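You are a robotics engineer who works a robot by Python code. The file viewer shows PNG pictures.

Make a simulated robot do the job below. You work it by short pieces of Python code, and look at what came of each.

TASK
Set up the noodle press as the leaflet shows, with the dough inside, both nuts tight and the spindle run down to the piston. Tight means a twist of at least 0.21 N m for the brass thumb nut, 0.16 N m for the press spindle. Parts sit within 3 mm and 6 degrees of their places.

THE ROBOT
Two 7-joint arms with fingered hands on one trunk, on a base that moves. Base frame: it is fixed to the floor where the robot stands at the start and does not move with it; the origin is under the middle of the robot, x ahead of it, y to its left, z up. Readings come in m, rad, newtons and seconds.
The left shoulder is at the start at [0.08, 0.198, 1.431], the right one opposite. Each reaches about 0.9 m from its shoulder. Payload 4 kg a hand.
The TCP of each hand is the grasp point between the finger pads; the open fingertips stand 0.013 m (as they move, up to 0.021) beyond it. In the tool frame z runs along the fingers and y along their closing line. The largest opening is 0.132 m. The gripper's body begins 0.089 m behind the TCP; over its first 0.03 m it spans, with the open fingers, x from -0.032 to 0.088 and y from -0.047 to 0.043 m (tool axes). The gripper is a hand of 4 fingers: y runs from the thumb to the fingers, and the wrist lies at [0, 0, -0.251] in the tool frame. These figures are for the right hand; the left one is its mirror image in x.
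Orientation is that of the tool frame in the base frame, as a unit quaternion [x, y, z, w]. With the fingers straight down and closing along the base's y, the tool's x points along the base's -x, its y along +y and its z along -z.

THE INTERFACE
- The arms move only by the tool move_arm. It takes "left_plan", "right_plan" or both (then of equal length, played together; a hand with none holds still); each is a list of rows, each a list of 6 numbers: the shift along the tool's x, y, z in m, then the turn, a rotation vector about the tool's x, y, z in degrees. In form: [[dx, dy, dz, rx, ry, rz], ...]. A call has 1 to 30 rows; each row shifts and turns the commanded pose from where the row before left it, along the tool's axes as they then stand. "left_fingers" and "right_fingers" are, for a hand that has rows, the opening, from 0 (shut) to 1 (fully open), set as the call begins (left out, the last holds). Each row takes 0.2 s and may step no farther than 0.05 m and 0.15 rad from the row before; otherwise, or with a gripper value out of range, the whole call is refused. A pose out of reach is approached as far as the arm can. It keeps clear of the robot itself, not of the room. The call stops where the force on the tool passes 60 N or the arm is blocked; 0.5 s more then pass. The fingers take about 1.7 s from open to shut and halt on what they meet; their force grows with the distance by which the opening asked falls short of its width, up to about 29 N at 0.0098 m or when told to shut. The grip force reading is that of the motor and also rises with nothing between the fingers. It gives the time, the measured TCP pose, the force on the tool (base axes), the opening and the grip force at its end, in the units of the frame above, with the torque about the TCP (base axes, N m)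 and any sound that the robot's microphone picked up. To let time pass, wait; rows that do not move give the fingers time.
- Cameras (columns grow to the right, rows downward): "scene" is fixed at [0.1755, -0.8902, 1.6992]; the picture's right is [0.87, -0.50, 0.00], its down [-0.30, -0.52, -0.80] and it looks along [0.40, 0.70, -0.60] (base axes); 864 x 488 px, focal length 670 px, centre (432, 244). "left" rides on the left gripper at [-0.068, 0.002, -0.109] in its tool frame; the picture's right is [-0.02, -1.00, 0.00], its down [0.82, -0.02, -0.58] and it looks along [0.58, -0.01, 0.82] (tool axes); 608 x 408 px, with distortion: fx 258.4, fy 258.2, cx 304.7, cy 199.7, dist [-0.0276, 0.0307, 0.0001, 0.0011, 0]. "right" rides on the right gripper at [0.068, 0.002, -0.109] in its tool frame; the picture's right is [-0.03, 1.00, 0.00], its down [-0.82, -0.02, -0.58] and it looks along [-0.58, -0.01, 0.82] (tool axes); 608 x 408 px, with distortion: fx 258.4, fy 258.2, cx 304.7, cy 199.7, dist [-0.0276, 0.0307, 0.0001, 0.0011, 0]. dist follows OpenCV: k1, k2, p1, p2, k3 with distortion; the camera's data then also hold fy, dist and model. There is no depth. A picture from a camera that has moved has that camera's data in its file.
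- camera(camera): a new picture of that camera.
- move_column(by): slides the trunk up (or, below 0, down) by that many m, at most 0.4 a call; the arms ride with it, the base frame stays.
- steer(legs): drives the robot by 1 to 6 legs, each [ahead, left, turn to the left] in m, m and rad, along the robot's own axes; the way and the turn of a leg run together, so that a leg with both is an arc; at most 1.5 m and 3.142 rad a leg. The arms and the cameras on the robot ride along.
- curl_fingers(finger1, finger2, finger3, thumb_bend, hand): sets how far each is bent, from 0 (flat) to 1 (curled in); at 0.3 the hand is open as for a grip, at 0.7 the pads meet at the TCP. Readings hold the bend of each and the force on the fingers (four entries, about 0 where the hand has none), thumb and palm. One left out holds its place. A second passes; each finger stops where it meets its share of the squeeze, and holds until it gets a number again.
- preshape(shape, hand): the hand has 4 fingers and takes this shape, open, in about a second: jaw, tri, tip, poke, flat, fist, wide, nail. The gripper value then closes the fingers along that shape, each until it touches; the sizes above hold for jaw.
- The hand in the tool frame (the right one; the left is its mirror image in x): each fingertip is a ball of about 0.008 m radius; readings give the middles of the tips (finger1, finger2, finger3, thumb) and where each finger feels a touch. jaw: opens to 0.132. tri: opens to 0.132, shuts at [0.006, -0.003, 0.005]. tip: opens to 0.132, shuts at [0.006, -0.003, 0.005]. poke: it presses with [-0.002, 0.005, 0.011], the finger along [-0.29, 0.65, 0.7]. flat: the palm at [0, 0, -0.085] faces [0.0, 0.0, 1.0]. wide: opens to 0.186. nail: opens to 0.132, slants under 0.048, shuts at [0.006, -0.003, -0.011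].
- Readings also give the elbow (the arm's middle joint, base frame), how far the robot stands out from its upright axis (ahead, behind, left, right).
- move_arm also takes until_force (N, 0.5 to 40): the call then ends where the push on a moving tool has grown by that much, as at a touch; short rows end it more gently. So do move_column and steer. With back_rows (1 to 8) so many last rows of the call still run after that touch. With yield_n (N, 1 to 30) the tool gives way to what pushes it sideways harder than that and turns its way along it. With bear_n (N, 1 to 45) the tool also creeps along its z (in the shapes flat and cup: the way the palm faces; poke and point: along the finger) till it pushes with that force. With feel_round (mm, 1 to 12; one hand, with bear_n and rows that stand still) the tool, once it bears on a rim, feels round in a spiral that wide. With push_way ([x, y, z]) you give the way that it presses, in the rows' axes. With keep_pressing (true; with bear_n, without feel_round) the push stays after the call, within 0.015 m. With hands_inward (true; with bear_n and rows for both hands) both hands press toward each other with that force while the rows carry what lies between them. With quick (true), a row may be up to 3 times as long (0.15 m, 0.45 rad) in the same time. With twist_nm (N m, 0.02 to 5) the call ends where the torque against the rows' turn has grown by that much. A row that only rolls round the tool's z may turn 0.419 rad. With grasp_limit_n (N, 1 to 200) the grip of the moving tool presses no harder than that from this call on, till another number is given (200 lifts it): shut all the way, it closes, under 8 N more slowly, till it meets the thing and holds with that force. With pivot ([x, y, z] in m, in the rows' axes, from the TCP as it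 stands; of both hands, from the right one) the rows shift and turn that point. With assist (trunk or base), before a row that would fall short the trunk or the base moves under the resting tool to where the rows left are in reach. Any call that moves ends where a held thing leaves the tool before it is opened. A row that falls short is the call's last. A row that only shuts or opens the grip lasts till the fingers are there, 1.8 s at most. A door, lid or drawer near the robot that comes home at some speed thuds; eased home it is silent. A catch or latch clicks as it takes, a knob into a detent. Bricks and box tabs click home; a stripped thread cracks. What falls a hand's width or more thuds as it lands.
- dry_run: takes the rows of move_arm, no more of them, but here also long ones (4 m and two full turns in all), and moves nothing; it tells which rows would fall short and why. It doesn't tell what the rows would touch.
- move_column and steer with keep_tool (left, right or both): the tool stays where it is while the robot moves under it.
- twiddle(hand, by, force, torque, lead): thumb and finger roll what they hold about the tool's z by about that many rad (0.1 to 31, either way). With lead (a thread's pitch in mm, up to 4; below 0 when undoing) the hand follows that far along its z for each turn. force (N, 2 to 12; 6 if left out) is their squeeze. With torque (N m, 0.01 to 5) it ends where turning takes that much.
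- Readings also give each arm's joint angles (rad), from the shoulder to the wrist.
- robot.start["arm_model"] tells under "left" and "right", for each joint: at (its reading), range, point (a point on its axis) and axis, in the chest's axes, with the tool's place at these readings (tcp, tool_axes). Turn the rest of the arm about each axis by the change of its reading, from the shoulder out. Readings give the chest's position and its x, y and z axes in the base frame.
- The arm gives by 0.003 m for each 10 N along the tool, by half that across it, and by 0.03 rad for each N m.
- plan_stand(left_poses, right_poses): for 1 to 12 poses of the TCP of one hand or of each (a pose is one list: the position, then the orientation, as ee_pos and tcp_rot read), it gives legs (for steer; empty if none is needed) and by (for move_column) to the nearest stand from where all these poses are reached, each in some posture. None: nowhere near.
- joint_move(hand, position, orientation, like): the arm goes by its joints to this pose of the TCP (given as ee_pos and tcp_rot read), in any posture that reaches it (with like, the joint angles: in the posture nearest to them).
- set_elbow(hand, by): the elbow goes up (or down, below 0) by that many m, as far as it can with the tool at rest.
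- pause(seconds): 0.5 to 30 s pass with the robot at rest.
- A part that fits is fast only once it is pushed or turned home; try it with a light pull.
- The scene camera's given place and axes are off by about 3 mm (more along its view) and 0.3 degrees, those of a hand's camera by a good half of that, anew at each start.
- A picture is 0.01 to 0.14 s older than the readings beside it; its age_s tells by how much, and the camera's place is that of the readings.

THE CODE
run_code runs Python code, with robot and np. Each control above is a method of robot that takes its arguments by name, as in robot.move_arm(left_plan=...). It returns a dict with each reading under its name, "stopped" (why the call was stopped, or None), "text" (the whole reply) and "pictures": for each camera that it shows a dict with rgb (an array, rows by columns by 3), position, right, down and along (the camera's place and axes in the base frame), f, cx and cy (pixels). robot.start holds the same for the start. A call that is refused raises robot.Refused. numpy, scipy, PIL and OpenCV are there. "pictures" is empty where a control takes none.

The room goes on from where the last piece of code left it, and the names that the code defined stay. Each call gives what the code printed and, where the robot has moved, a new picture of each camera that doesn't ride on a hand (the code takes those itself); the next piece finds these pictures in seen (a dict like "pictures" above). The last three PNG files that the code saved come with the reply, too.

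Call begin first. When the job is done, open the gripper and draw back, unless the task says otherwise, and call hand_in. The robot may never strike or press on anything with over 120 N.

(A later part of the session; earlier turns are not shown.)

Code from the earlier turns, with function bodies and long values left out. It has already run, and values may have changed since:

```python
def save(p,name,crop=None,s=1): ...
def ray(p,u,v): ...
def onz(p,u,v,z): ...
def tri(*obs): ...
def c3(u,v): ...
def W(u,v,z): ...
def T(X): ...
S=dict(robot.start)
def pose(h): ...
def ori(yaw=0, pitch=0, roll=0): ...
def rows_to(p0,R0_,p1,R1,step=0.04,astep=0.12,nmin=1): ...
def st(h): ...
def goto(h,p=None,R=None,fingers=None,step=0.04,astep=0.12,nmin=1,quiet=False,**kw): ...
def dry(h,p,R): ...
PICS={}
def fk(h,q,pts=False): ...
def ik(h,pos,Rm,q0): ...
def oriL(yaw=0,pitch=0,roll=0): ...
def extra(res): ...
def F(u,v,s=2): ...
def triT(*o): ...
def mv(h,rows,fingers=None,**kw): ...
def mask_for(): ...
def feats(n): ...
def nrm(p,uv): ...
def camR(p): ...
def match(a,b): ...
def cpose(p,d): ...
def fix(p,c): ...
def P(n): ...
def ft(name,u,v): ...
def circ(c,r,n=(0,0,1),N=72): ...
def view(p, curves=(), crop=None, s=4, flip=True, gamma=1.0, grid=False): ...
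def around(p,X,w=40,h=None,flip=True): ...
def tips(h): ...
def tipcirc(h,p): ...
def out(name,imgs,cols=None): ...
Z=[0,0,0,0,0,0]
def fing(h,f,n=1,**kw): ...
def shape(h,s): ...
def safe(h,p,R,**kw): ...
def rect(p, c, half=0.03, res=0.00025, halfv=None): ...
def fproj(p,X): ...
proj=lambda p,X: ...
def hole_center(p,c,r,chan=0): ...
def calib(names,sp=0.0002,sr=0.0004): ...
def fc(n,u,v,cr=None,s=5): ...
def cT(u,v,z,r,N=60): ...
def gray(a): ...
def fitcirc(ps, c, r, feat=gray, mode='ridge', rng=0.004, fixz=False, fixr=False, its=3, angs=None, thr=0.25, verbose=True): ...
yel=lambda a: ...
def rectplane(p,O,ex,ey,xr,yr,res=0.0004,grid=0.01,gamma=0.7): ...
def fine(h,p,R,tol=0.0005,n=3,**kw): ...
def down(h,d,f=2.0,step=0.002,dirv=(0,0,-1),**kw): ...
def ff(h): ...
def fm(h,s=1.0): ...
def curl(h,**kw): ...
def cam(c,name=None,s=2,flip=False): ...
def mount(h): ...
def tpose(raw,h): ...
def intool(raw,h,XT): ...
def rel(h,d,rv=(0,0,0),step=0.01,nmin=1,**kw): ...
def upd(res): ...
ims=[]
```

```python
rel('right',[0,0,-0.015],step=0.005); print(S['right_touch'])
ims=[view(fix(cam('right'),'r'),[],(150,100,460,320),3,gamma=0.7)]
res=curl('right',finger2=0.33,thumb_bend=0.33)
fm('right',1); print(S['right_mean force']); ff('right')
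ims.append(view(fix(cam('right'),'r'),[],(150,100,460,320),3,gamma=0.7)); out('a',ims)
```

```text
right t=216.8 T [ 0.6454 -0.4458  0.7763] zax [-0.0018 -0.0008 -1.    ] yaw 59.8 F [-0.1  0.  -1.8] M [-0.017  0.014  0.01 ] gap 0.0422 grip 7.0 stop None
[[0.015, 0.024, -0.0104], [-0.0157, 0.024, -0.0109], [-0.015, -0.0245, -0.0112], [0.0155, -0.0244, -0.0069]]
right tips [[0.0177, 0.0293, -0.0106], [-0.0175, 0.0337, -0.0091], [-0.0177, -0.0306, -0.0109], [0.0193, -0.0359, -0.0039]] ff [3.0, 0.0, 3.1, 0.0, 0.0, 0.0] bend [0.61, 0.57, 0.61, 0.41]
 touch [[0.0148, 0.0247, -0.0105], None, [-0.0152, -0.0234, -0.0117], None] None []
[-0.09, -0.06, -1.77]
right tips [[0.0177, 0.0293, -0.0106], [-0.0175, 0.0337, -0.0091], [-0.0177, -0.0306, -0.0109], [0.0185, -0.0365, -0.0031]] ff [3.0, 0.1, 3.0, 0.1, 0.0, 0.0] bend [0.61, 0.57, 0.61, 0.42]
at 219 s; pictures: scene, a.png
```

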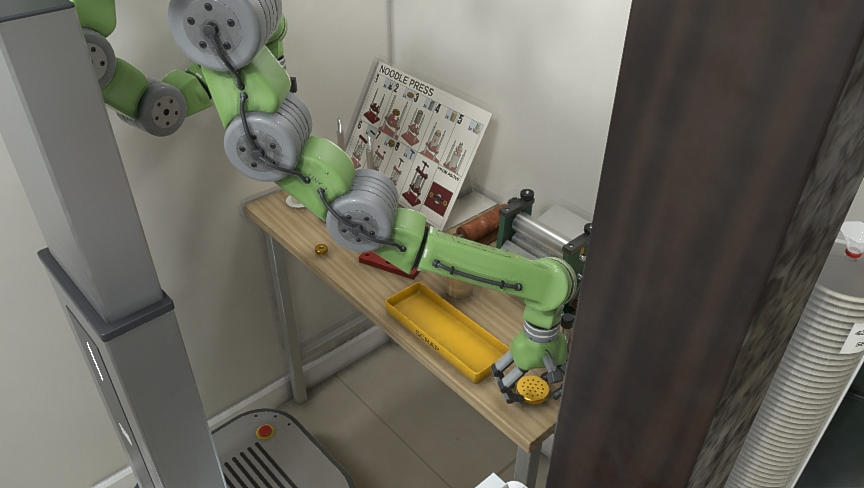

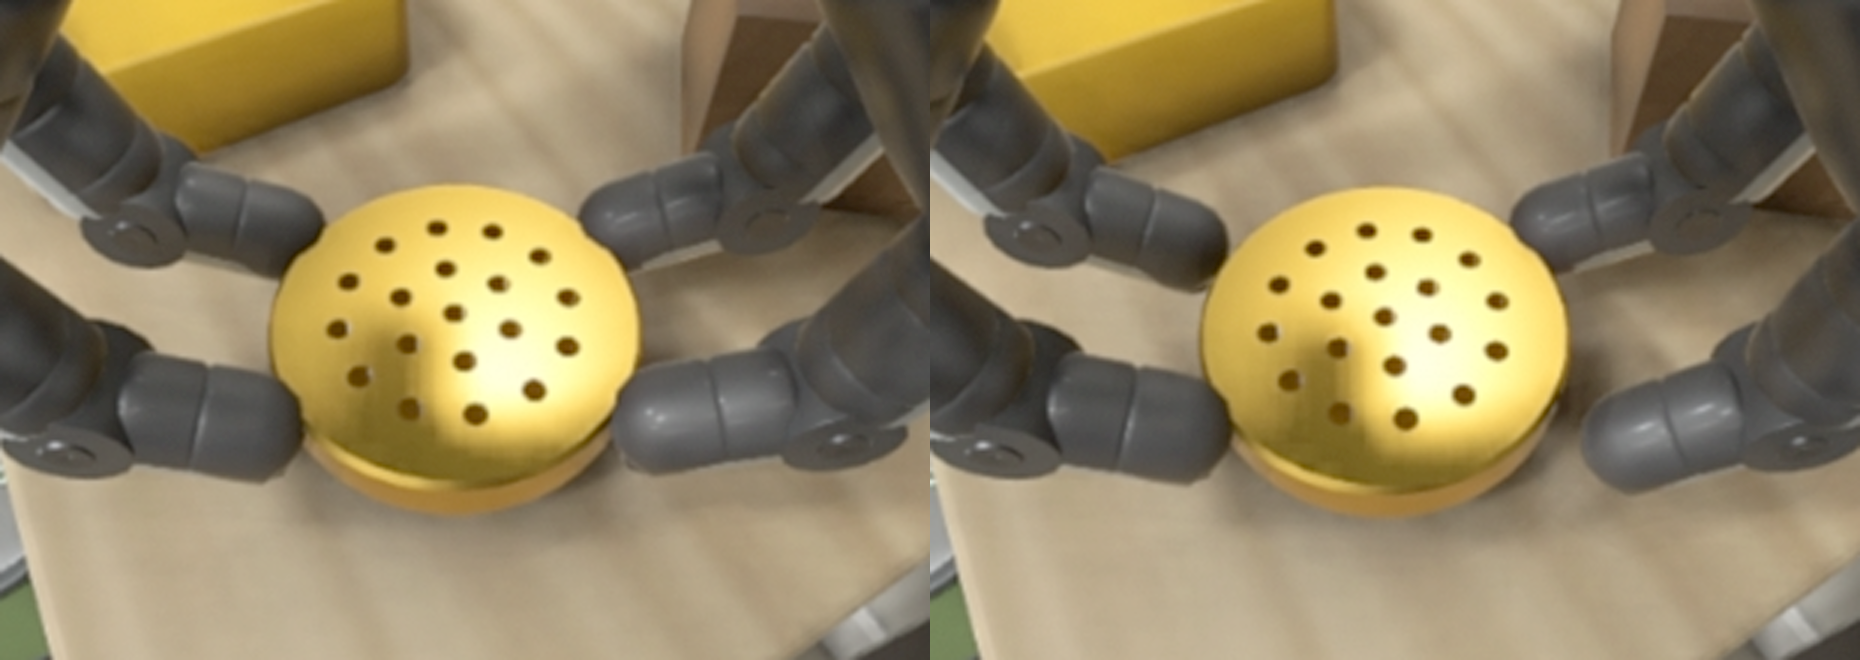

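```python
res=curl('right',finger2=0.33,thumb_bend=0.33)
res=curl('right',finger2=0.33,thumb_bend=0.33)
fm('right',1); print(S['right_mean force']); ff('right')
ims=[view(fix(cam('right'),'r'),[],(150,100,460,320),3,gamma=0.7)]; out('a',ims)
```

```text
right tips [[0.0177, 0.0293, -0.0106], [-0.0178, 0.0306, -0.0066], [-0.0177, -0.0306, -0.0109], [0.019, -0.0465, 0.0018]] ff [2.8, 0.3, 3.1, 0.1, 0.0, 0.0] bend [0.61, 0.59, 0.61, 0.38]
 touch [[0.0147, 0.0238, -0.0113], None, [-0.0153, -0.0238, -0.0109], None] None []
right tips [[0.0177, 0.0293, -0.0106], [-0.0182, 0.0334, -0.0042], [-0.0177, -0.0306, -0.0109], [0.0186, -0.0572, 0.0046]] ff [3.0, 0.0, 2.9, 0.0, 0.0, 0.0] bend [0.61, 0.57, 0.61, 0.36]
 touch [[0.0156, 0.0235, -0.011], None, [-0.0145, -0.0239, -0.0109], None] None []
[-0.04, -0.03, -2.45]
right tips [[0.0177, 0.0293, -0.0106], [-0.0182, 0.0334, -0.0042], [-0.0177, -0.0306, -0.0109], [0.0184, -0.0584, 0.0051]] ff [2.9, 0.0, 2.9, 0.1, 0.0, 0.0] bend [0.61, 0.56, 0.61, 0.36]
at 222 s; pictures: scene, a.png
```

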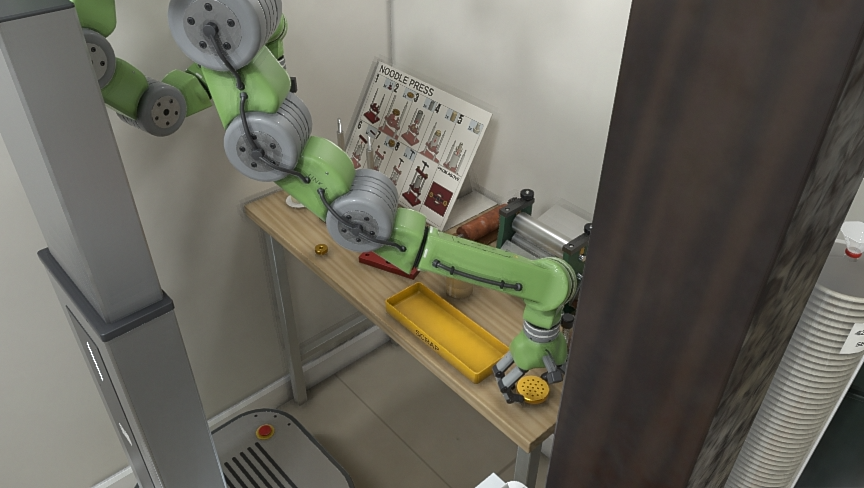

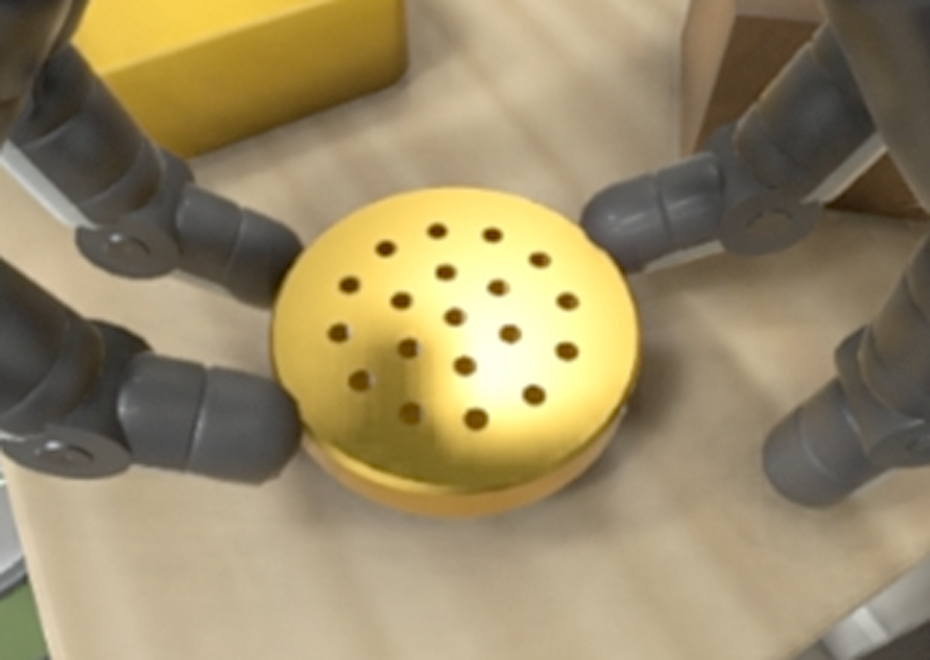

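```python
for i in range(4):
    res=curl('right',finger2=0.15)
    if S['right_fingertips'][1][1]>0.052: break
for i in range(2):
    rel('right',[0,0,-0.006],step=0.003); rel('right',[0,0,0.006],step=0.003); print(S['right_touch'])
ims=[view(fix(cam('right'),'r'),[],(150,100,460,320),3,gamma=0.7)]; out('a',ims); ff('right')
```

```text
right tips [[0.0177, 0.0293, -0.0106], [-0.018, 0.043, -0.0015], [-0.0177, -0.0306, -0.0109], [0.0178, -0.0689, 0.005]] ff [2.9, 0.0, 2.9, 0.0, 0.0, 0.1] bend [0.61, 0.5, 0.61, 0.34]
 touch [[0.0152, 0.0244, -0.0104], None, [-0.0152, -0.0245, -0.0114], None] None []
right tips [[0.0177, 0.0293, -0.0106], [-0.0182, 0.0471, -0.0007], [-0.0177, -0.0306, -0.0109], [0.0175, -0.0717, 0.0052]] ff [2.9, 0.0, 2.9, 0.0, 0.0, 0.0] bend [0.61, 0.47, 0.61, 0.34]
 touch [[0.0148, 0.0238, -0.0106], None, [-0.0152, -0.0234, -0.0111], None] None []
right tips [[0.0177, 0.0293, -0.0106], [-0.0184, 0.0506, 0.0011], [-0.0177, -0.0306, -0.0109], [0.0183, -0.0729, 0.0051]] ff [2.9, 0.0, 2.9, 0.0, 0.1, 0.1] bend [0.61, 0.44, 0.61, 0.33]
 touch [[0.0148, 0.0234, -0.0111], None, [-0.0152, -0.0245, -0.011], None] None []
right tips [[0.0177, 0.0293, -0.0106], [-0.018, 0.0547, 0.0011], [-0.0177, -0.0306, -0.0109], [0.0181, -0.074, 0.0045]] ff [2.9, 0.0, 2.9, 0.1, 0.1, 0.0] bend [0.61, 0.43, 0.61, 0.33]
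 touch [[0.0154, 0.0239, -0.0107], None, [-0.0154, -0.0242, -0.0116], None] None []
right t=226.3 T [ 0.6451 -0.4472  0.7818] zax [-0.0018 -0.0008 -1.    ] yaw 59.7 F [-0.6  0.5 -1.2] M [-0.009 -0.039  0.01 ] gap 0.0903 grip 3.0 stop None
right t=227.2 T [ 0.6457 -0.4471  0.7751] zax [-0.0026  0.0011 -1.    ] yaw 59.7 F [-1.   0.4 -1.9] M [-0.012 -0.007 -0.01 ] gap 0.0903 grip 2.5 stop None
[[0.0151, 0.0241, -0.0102], None, [-0.015, -0.024, -0.0111], None]
right t=227.9 T [ 0.6455 -0.448   0.7815] zax [-0.0018 -0.0008 -1.    ] yaw 59.7 F [-0.1 -0.6 -1.9] M [-0.019  0.005  0.03 ] gap 0.0903 grip 2.5 stop None
right t=228.5 T [ 0.6439 -0.448   0.7756] zax [-0.0026  0.0011 -1.    ] yaw 59.7 F [-0.4 -0.5 -2.4] M [0. 0. 0.] gap 0.0903 grip 2.9 stop None
[[0.0147, 0.0241, -0.0105], None, [-0.0148, -0.0244, -0.0108], None]
right tips [[0.0177, 0.0293, -0.0106], [-0.018, 0.0547, 0.0011], [-0.0177, -0.0306, -0.0109], [0.0181, -0.074, 0.0045]] ff [2.9, 0.0, 3.0, 0.0, 0.1, 0.1] bend [0.61, 0.42, 0.61, 0.33]
at 229 s; pictures: scene, a.png
```

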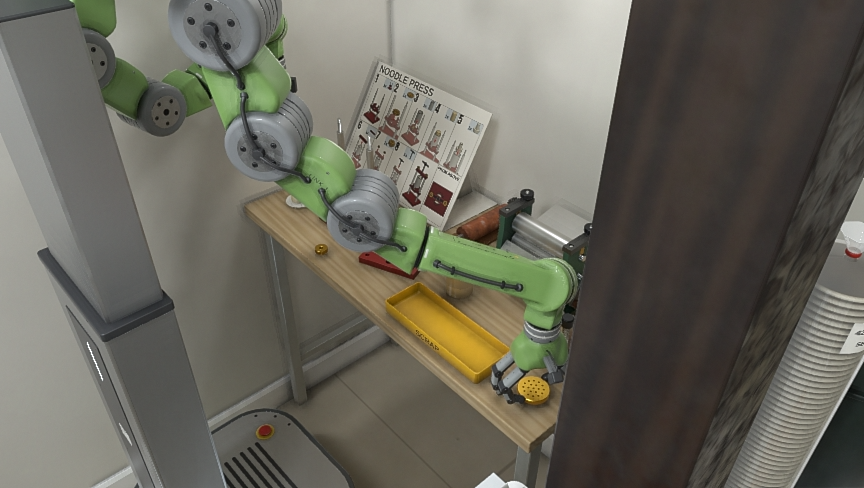

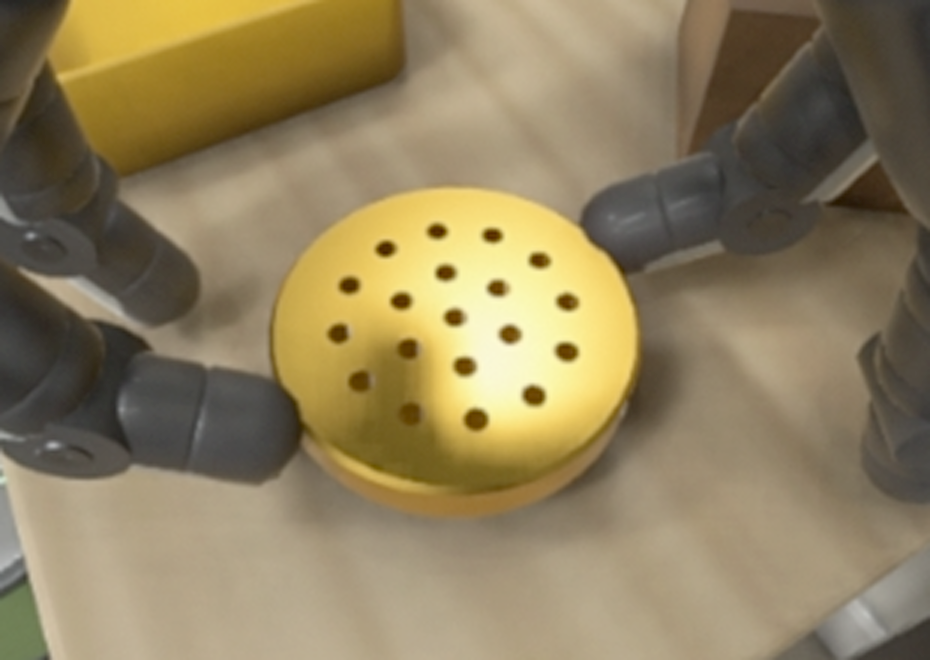

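```python
for i in range(3):
    res=curl('right',finger2=0.52,thumb_bend=0.52)
ims=[view(fix(cam('right'),'r'),[],(150,100,460,320),3,gamma=0.7)]; out('a',ims); ff('right')
```

```text
right tips [[0.0177, 0.0293, -0.0106], [-0.0182, 0.0481, 0.0042], [-0.0177, -0.0306, -0.0109], [0.0181, -0.0621, 0.0084]] ff [2.8, 0.0, 2.8, 0.0, 0.6, 0.0] bend [0.61, 0.46, 0.61, 0.35]
 touch [[0.0151, 0.0238, -0.0111], None, [-0.0157, -0.0242, -0.0106], [0.0182, -0.0634, 0.0153]] None []
right tips [[0.0177, 0.0293, -0.0106], [-0.018, 0.0396, 0.0053], [-0.0177, -0.0306, -0.0109], [0.0168, -0.0618, 0.008]] ff [2.9, 0.1, 2.9, 0.1, 0.5, 0.0] bend [0.61, 0.51, 0.61, 0.35]
 touch [[0.0148, 0.0237, -0.011], None, [-0.0147, -0.024, -0.0118], [0.0176, -0.0618, 0.0156]] None []
right tips [[0.0177, 0.0293, -0.0106], [-0.0184, 0.0373, 0.0046], [-0.0177, -0.0306, -0.0109], [0.0185, -0.0603, 0.0075]] ff [2.9, 0.0, 2.9, 0.0, 0.1, 0.1] bend [0.61, 0.52, 0.61, 0.36]
 touch [[0.015, 0.0239, -0.0112], None, [-0.015, -0.0244, -0.011], None] None []
right tips [[0.0177, 0.0293, -0.0106], [-0.0184, 0.0373, 0.0046], [-0.0177, -0.0306, -0.0109], [0.0185, -0.0603, 0.0075]] ff [2.9, 0.0, 2.9, 0.0, 0.1, 0.1] bend [0.61, 0.52, 0.61, 0.36]
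at 231 s; pictures: scene, a.png
```

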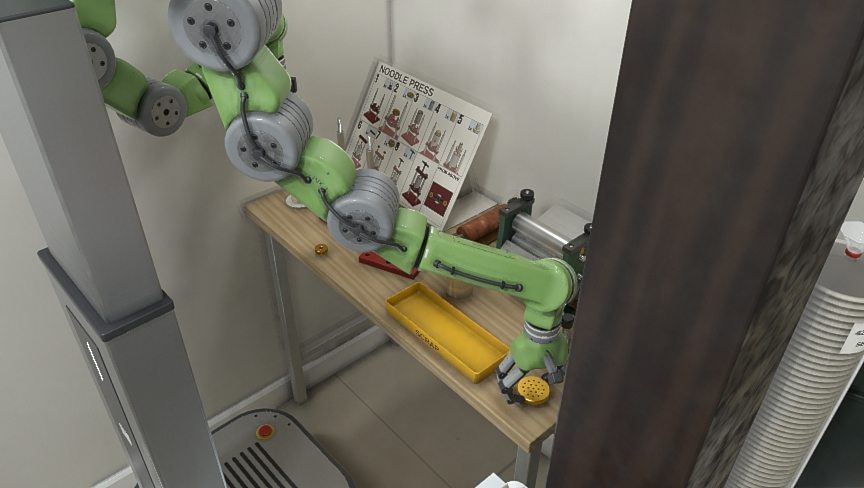

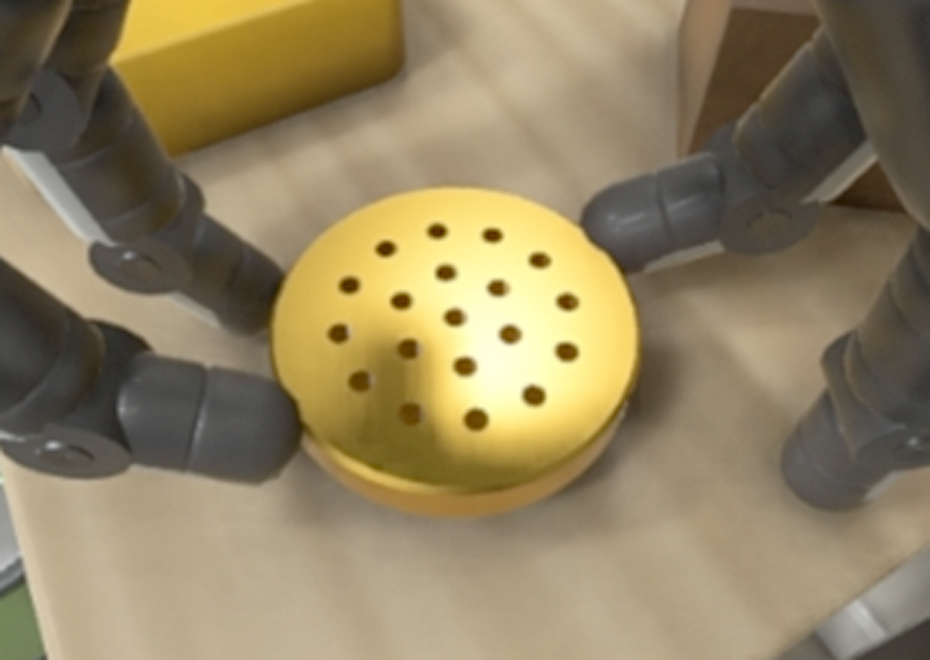

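```python
rel('right',[0,0,-0.008],step=0.003)
for i in range(4):
    res=curl('right',thumb_bend=0.52)
    if S['right_fingertips'][3][1]>-0.04: break
res=curl('right',finger2=0.57,thumb_bend=0.57)
res=curl('right',finger2=0.57,thumb_bend=0.57)
ims=[view(fix(cam('right'),'r'),[],(150,100,460,320),3,gamma=0.7)]; out('a',ims); ff('right')
```

```text
right t=232.1 T [ 0.6451 -0.4483  0.7826] zax [-0.0018 -0.0008 -1.    ] yaw 59.7 F [-0.3 -0.5 -1.6] M [ 0.017 -0.014 -0.02 ] gap 0.0778 grip 2.9 stop None
right tips [[0.0177, 0.0293, -0.0106], [-0.0184, 0.0373, 0.0046], [-0.0177, -0.0306, -0.0109], [0.0183, -0.0519, 0.0082]] ff [2.9, 0.0, 2.9, 0.0, 0.0, 0.0] bend [0.61, 0.52, 0.61, 0.37]
 touch [[0.0154, 0.0239, -0.0109], None, [-0.0139, -0.0243, -0.0098], None] None []
right tips [[0.0177, 0.0293, -0.0106], [-0.0184, 0.0373, 0.0046], [-0.0177, -0.0306, -0.0109], [0.0181, -0.0492, 0.0082]] ff [2.9, 0.1, 3.0, 0.1, 0.1, 0.0] bend [0.61, 0.52, 0.61, 0.37]
 touch [[0.0156, 0.0239, -0.0107], None, [-0.0143, -0.0233, -0.0103], None] None []
right tips [[0.0177, 0.0293, -0.0106], [-0.0184, 0.0373, 0.0046], [-0.0177, -0.0306, -0.0109], [0.0182, -0.0469, 0.0087]] ff [2.9, 0.0, 2.9, 0.0, 0.0, 0.1] bend [0.61, 0.52, 0.61, 0.38]
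 touch [[0.0153, 0.0239, -0.0109], None, [-0.0151, -0.024, -0.01], None] None []
right tips [[0.0177, 0.0293, -0.0106], [-0.0184, 0.0373, 0.0046], [-0.0177, -0.0306, -0.0109], [0.0179, -0.0447, 0.008]] ff [2.9, 0.0, 2.9, 0.0, 0.1, 0.0] bend [0.61, 0.52, 0.61, 0.38]
 touch [[0.0155, 0.0231, -0.0108], None, [-0.0147, -0.0235, -0.0092], None] None []
right tips [[0.0177, 0.0293, -0.0106], [-0.0174, 0.0307, 0.0053], [-0.0177, -0.0306, -0.0109], [0.0176, -0.0362, 0.0067]] ff [3.0, 0.1, 3.0, 0.1, 0.1, 0.1] bend [0.61, 0.56, 0.61, 0.38]
 touch [[0.0149, 0.024, -0.0103], None, [-0.0149, -0.0237, -0.0101], None] None []
right tips [[0.0177, 0.0293, -0.0106], [-0.0174, 0.0307, 0.0053], [-0.0177, -0.0306, -0.0109], [0.0179, -0.0344, 0.0074]] ff [2.9, 0.1, 2.9, 0.1, 0.0, 0.1] bend [0.61, 0.56, 0.61, 0.39]
 touch [[0.0143, 0.0245, -0.0105], None, [-0.015, -0.024, -0.0094], None] None []
right tips [[0.0177, 0.0293, -0.0106], [-0.0174, 0.0307, 0.0053], [-0.0177, -0.0306, -0.0109], [0.0179, -0.0344, 0.0074]] ff [2.9, 0.1, 2.9, 0.1, 0.0, 0.1] bend [0.61, 0.56, 0.61, 0.39]
at 238 s; pictures: scene, a.png
```

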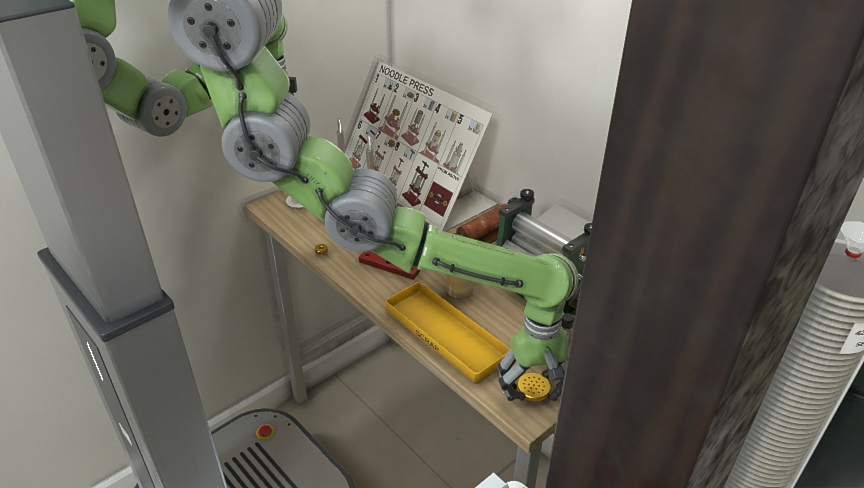

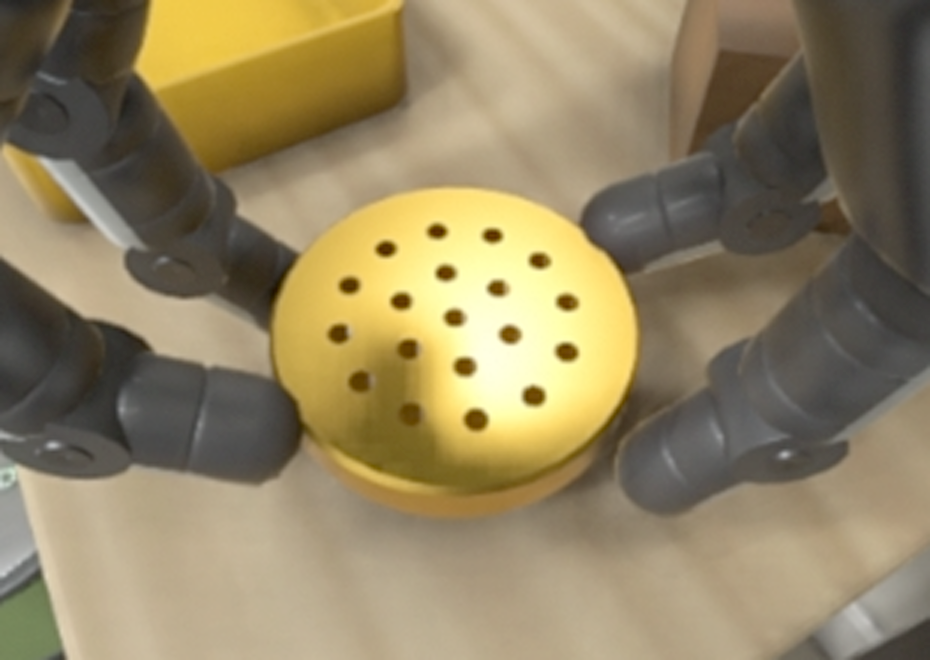

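```python
for i in range(3):
    res=curl('right',finger2=0.605,thumb_bend=0.615)
    t_=np.array(S['right_fingertips'])
    if t_[3,1]>-0.027 or max(S['right_finger forces'][1],S['right_finger forces'][4])>0.4: break
ims=[view(fix(cam('right'),'r'),[],(150,100,460,320),3,gamma=0.7)]; out('a',ims); ff('right')
```

```text
right tips [[0.0183, 0.0306, -0.011], [-0.0181, 0.0262, 0.0057], [-0.0185, -0.0297, -0.0114], [0.0179, -0.0249, 0.0053]] ff [3.7, 1.2, 1.1, 0.0, 4.2, 0.1] bend [0.6, 0.59, 0.61, 0.61]
 touch [[0.0139, 0.0268, -0.0097], [-0.0159, 0.025, -0.0021], [-0.0145, -0.0233, -0.0091], [0.0152, -0.0233, -0.001]] None []
right tips [[0.0183, 0.0306, -0.011], [-0.0181, 0.0262, 0.0057], [-0.0185, -0.0297, -0.0114], [0.0179, -0.0249, 0.0053]] ff [3.7, 1.2, 1.1, 0.0, 4.2, 0.1] bend [0.6, 0.59, 0.61, 0.61]
at 238 s; pictures: scene, a.png
```

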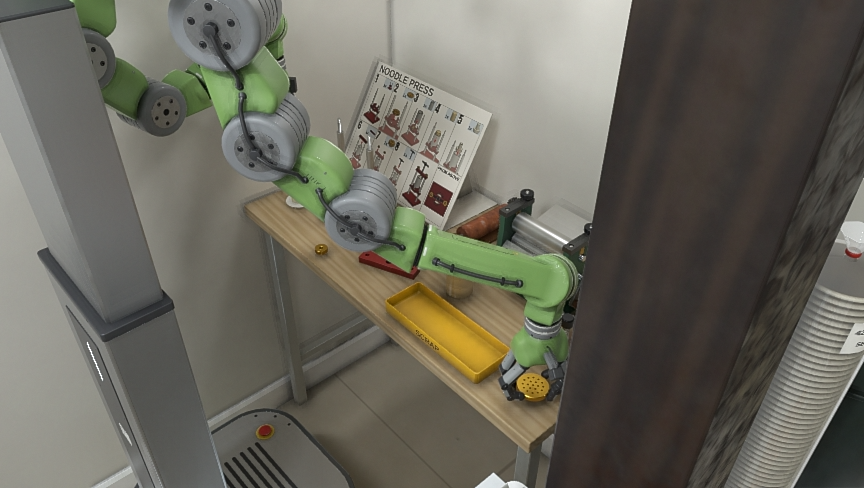

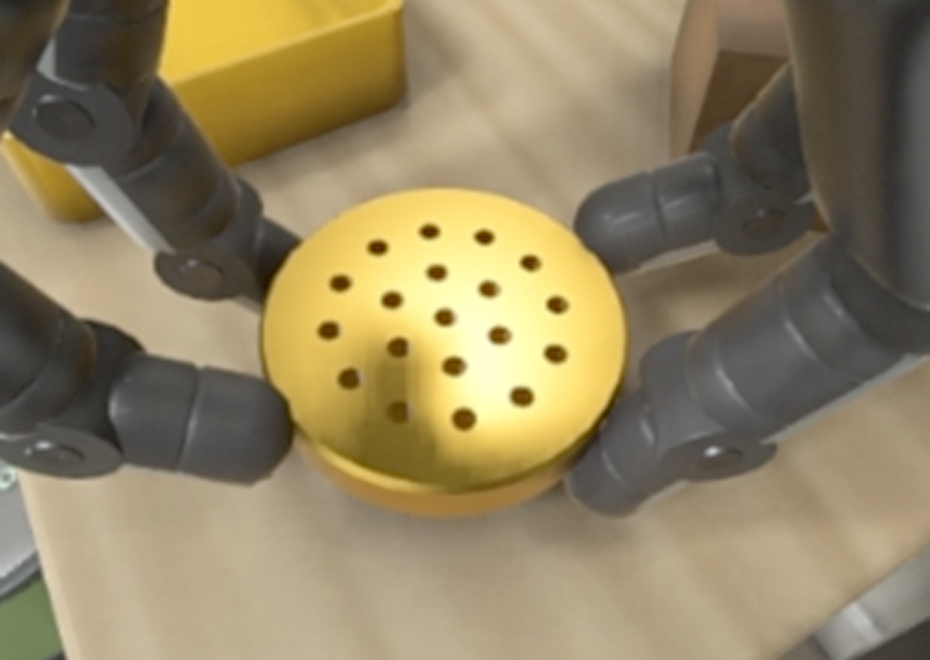

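```python
fm('right',2); ff('right')
def held(): 
    t_=S['right_touch']; return t_ is not None and sum(x is not None for x in t_)>=2 and not S['stopped']
for tgt,stp in(((0.64,-0.44,0.82),0.004),((0.64,-0.30,0.88),0.012),((0.66,-0.02,0.89),0.015)):
    goto('right',W(*tgt),ori(58),step=stp); ff('right'); cam('right')
    if not held(): break
PICS['rd6']=cam('right');out('a',[view(P('rd6'),[],None,2,gamma=0.8)])
```

```text
right tips [[0.0183, 0.0306, -0.011], [-0.0181, 0.0262, 0.0057], [-0.0193, -0.0277, -0.011], [0.0199, -0.0245, 0.0066]] ff [3.0, 2.5, 1.0, 0.0, 4.9, 0.0] bend [0.6, 0.59, 0.62, 0.62]
right t=242.8 T [ 0.6398 -0.4399  0.8218] zax [ 0.0041 -0.0048 -1.    ] yaw 58.3 F [-0.8  0.2 -1.4] M [0.002 0.01  0.01 ] gap 0.0437 grip 5.6 stop None
right tips [[0.0183, 0.0306, -0.011], [-0.0181, 0.0262, 0.0057], [-0.0193, -0.0277, -0.011], [0.0199, -0.0245, 0.0066]] ff [3.0, 2.6, 1.1, 0.0, 5.0, 0.0] bend [0.6, 0.59, 0.62, 0.62]
right t=245.9 T [ 0.6397 -0.301   0.8808] zax [-0.003  -0.0034 -1.    ] yaw 57.7 F [ 0.1 -0.2 -1.6] M [ 0.002  0.01  -0.04 ] gap 0.0435 grip 5.7 stop None
right tips [[0.0183, 0.0306, -0.011], [-0.0181, 0.0262, 0.0057], [-0.0193, -0.0277, -0.011], [0.0199, -0.0245, 0.0066]] ff [3.1, 2.6, 1.2, 0.0, 5.0, 0.1] bend [0.6, 0.59, 0.62, 0.62]
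right t=250.1 T [ 0.6601 -0.0192  0.8903] zax [-0.0012  0.0082 -1.    ] yaw 58.1 F [ 0.5 -0.3 -2. ] M [-0.046 -0.02   0.03 ] gap 0.0431 grip 5.9 stop None
right tips [[0.0183, 0.0306, -0.011], [-0.0181, 0.0262, 0.0057], [-0.0193, -0.0277, -0.011], [0.0199, -0.0245, 0.0066]] ff [3.0, 2.6, 1.4, 0.1, 4.8, 0.1] bend [0.6, 0.59, 0.62, 0.62]
at 250 s; pictures: scene, a.png
```

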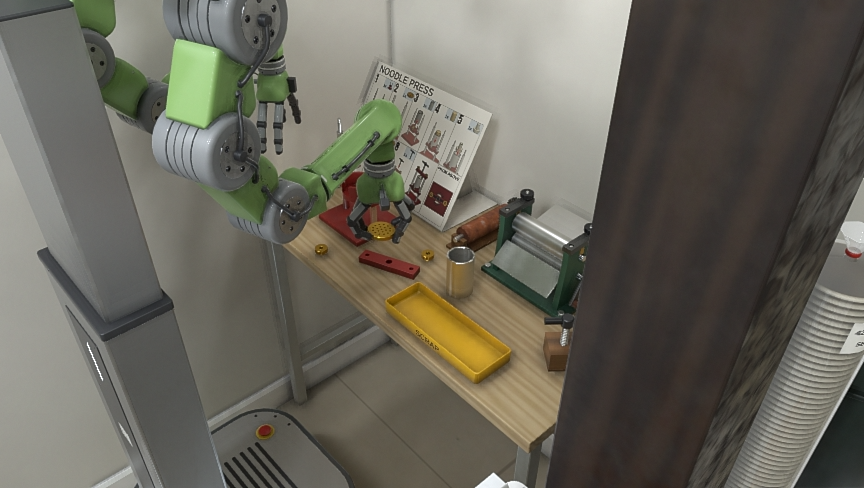

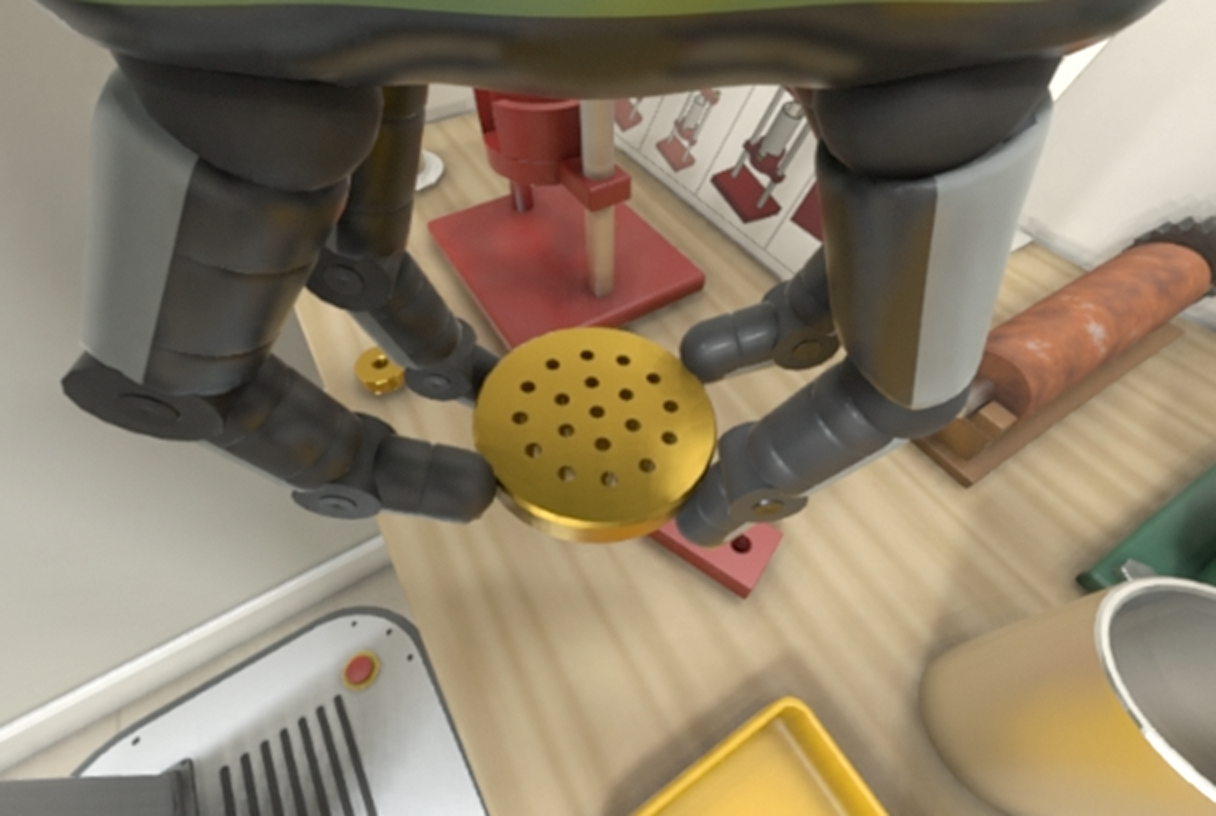

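```python
CU,CV=0.7640,0.1935
for tgt,stp in(((0.71,0.02,1.05),0.012),((CU,CV,1.05),0.012)):
    r_=safe('right',W(*tgt),ori(57.5),step=stp); ff('right'); cam('right')
    if r_ is None or not held(): break
PICS['rd7']=cam('right');PICS['ld7']=cam('left')
cur=[cT(CU,CV,0.8805,0.0375),cT(CU,CV,0.8805,0.031)]
out('a',[view(P('rd7'),cur,None,2,gamma=0.8)]);out('b',[view(P('ld7'),cur,None,2,gamma=0.8)]); print(T(S['right_elbow']))
```

```text
right t=253.6 T [0.7098 0.0213 1.0535] zax [-0.0008  0.0019 -1.    ] yaw 57.9 F [-1.1 -0.4 -2.2] M [-0.01   0.044  0.01 ] gap 0.0433 grip 6.2 stop None
right tips [[0.0183, 0.0306, -0.011], [-0.0181, 0.0262, 0.0057], [-0.0193, -0.0277, -0.011], [0.0199, -0.0245, 0.0066]] ff [2.9, 2.7, 1.5, 0.0, 4.9, 0.0] bend [0.6, 0.59, 0.62, 0.62]
right t=258.0 T [0.7646 0.1916 1.0479] zax [ 0.0045 -0.0004 -1.    ] yaw 57.1 F [-0.8 -0.8 -1.5] M [-0.005 -0.019  0.03 ] gap 0.043 grip 6.4 stop None
right tips [[0.0183, 0.0306, -0.011], [-0.0181, 0.0262, 0.0057], [-0.0193, -0.0277, -0.011], [0.0199, -0.0245, 0.0066]] ff [2.9, 2.8, 1.6, 0.1, 4.8, 0.0] bend [0.6, 0.59, 0.62, 0.62]
[0.5238 0.0093 1.233 ]
at 258 s; pictures: scene, a.png, b.png
```

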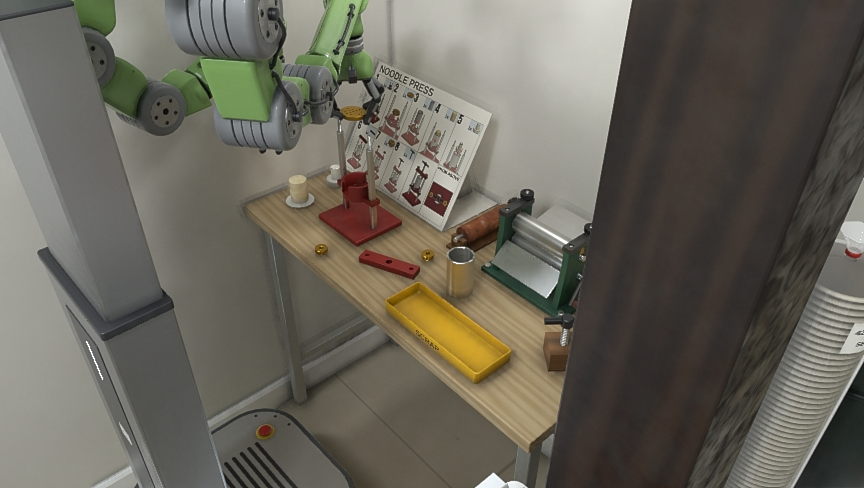

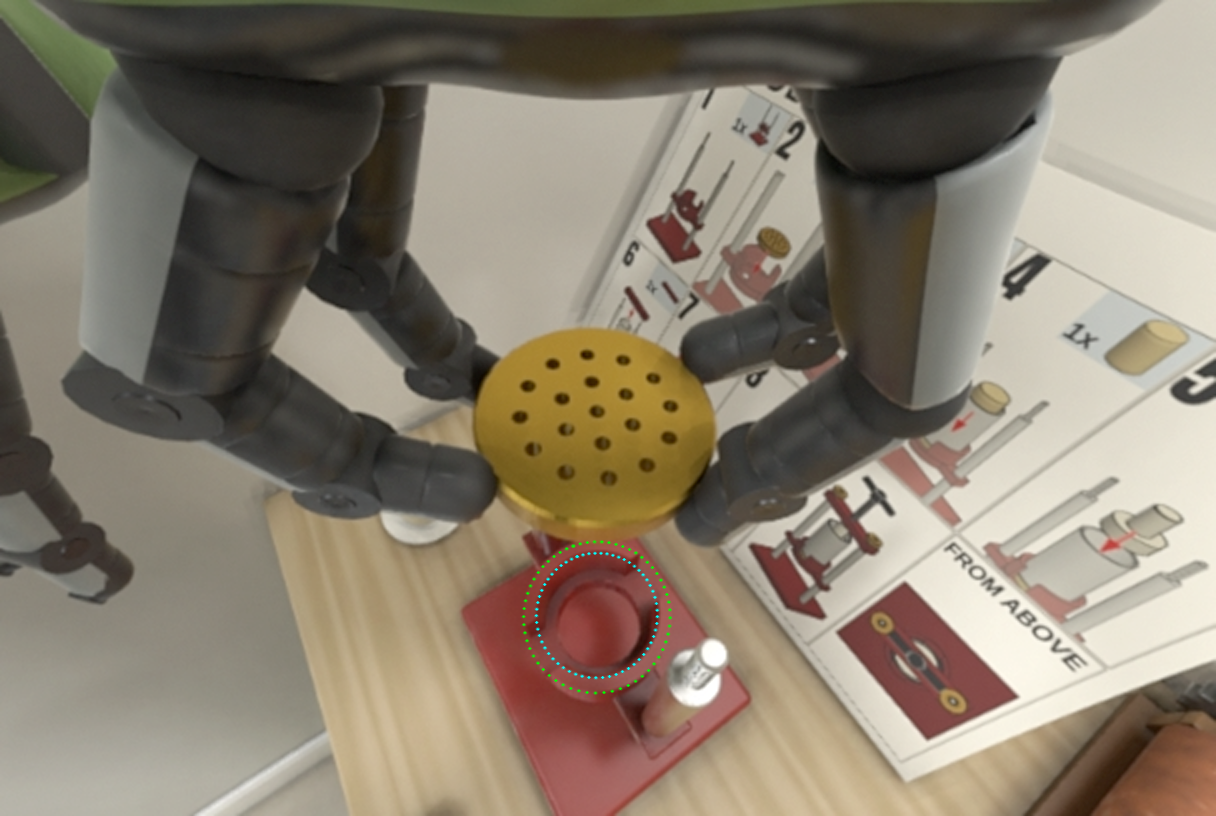

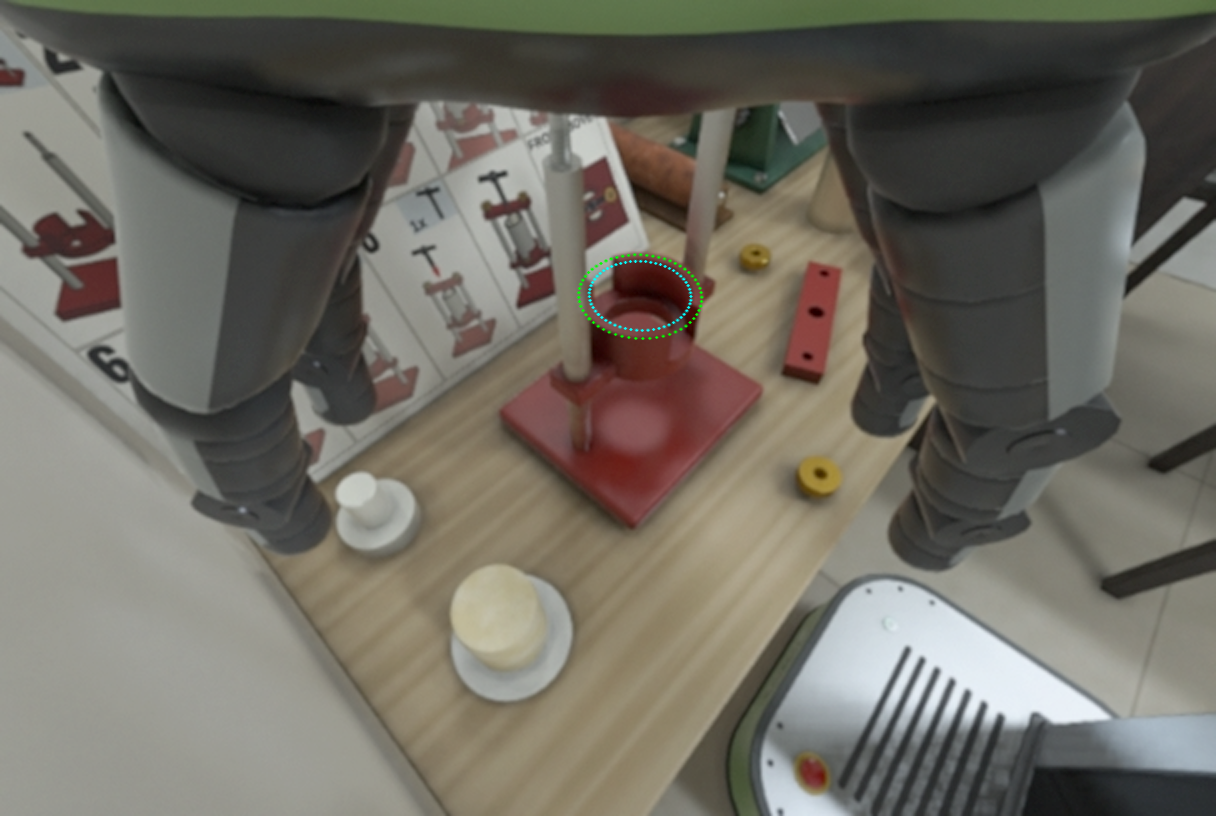

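```python
res=down('right',0.07,3.0,0.004); PICS['rd8']=cam('right')
if not res['stopped']:
    res=down('right',0.04,3.0,0.004); PICS['rd9']=cam('right'); PICS['ld9']=cam('left')
ff('right')
cur=[cT(CU,CV,0.8805,0.0375),cT(CU,CV,0.8805,0.031)]
out('a',[view(P(n),cur,(220,190,400,370),4,gamma=0.7) for n in('rd7','rd8','rd9')][1:]+[view(P('ld9'),cur,(230,50,410,230),4,gamma=0.7)],3)
```

```text
right t=262.0 T [0.765  0.1906 0.9761] zax [ 0.0026 -0.0011 -1.    ] yaw 57.1 F [ 0.  -0.3 -1.4] M [-0.012  0.034 -0.02 ] gap 0.043 grip 6.2 stop None
right t=264.5 T [0.7652 0.1913 0.937 ] zax [ 0.0045 -0.0004 -1.    ] yaw 57.1 F [-0.4 -0.5 -2.3] M [ 0.007 -0.012 -0.02 ] gap 0.0427 grip 5.7 stop None
right tips [[0.0183, 0.0306, -0.011], [-0.0181, 0.0262, 0.0057], [-0.0193, -0.0277, -0.011], [0.019, -0.0244, 0.0072]] ff [3.0, 2.7, 1.5, 0.1, 4.6, 0.0] bend [0.6, 0.59, 0.62, 0.62]
at 264 s; pictures: scene
```

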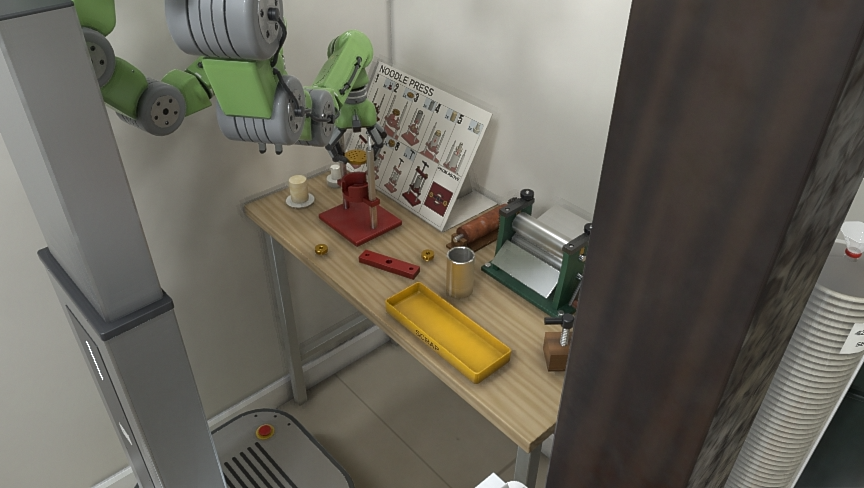

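```python
out('a',[view(P(n),cur,(220,190,400,370),4,gamma=0.7) for n in('rd8','rd9')])
out('b',[view(P('ld9'),cur,(200,40,440,230),5,gamma=0.7)])
```

```text
at 264 s; pictures: a.png, b.png
```

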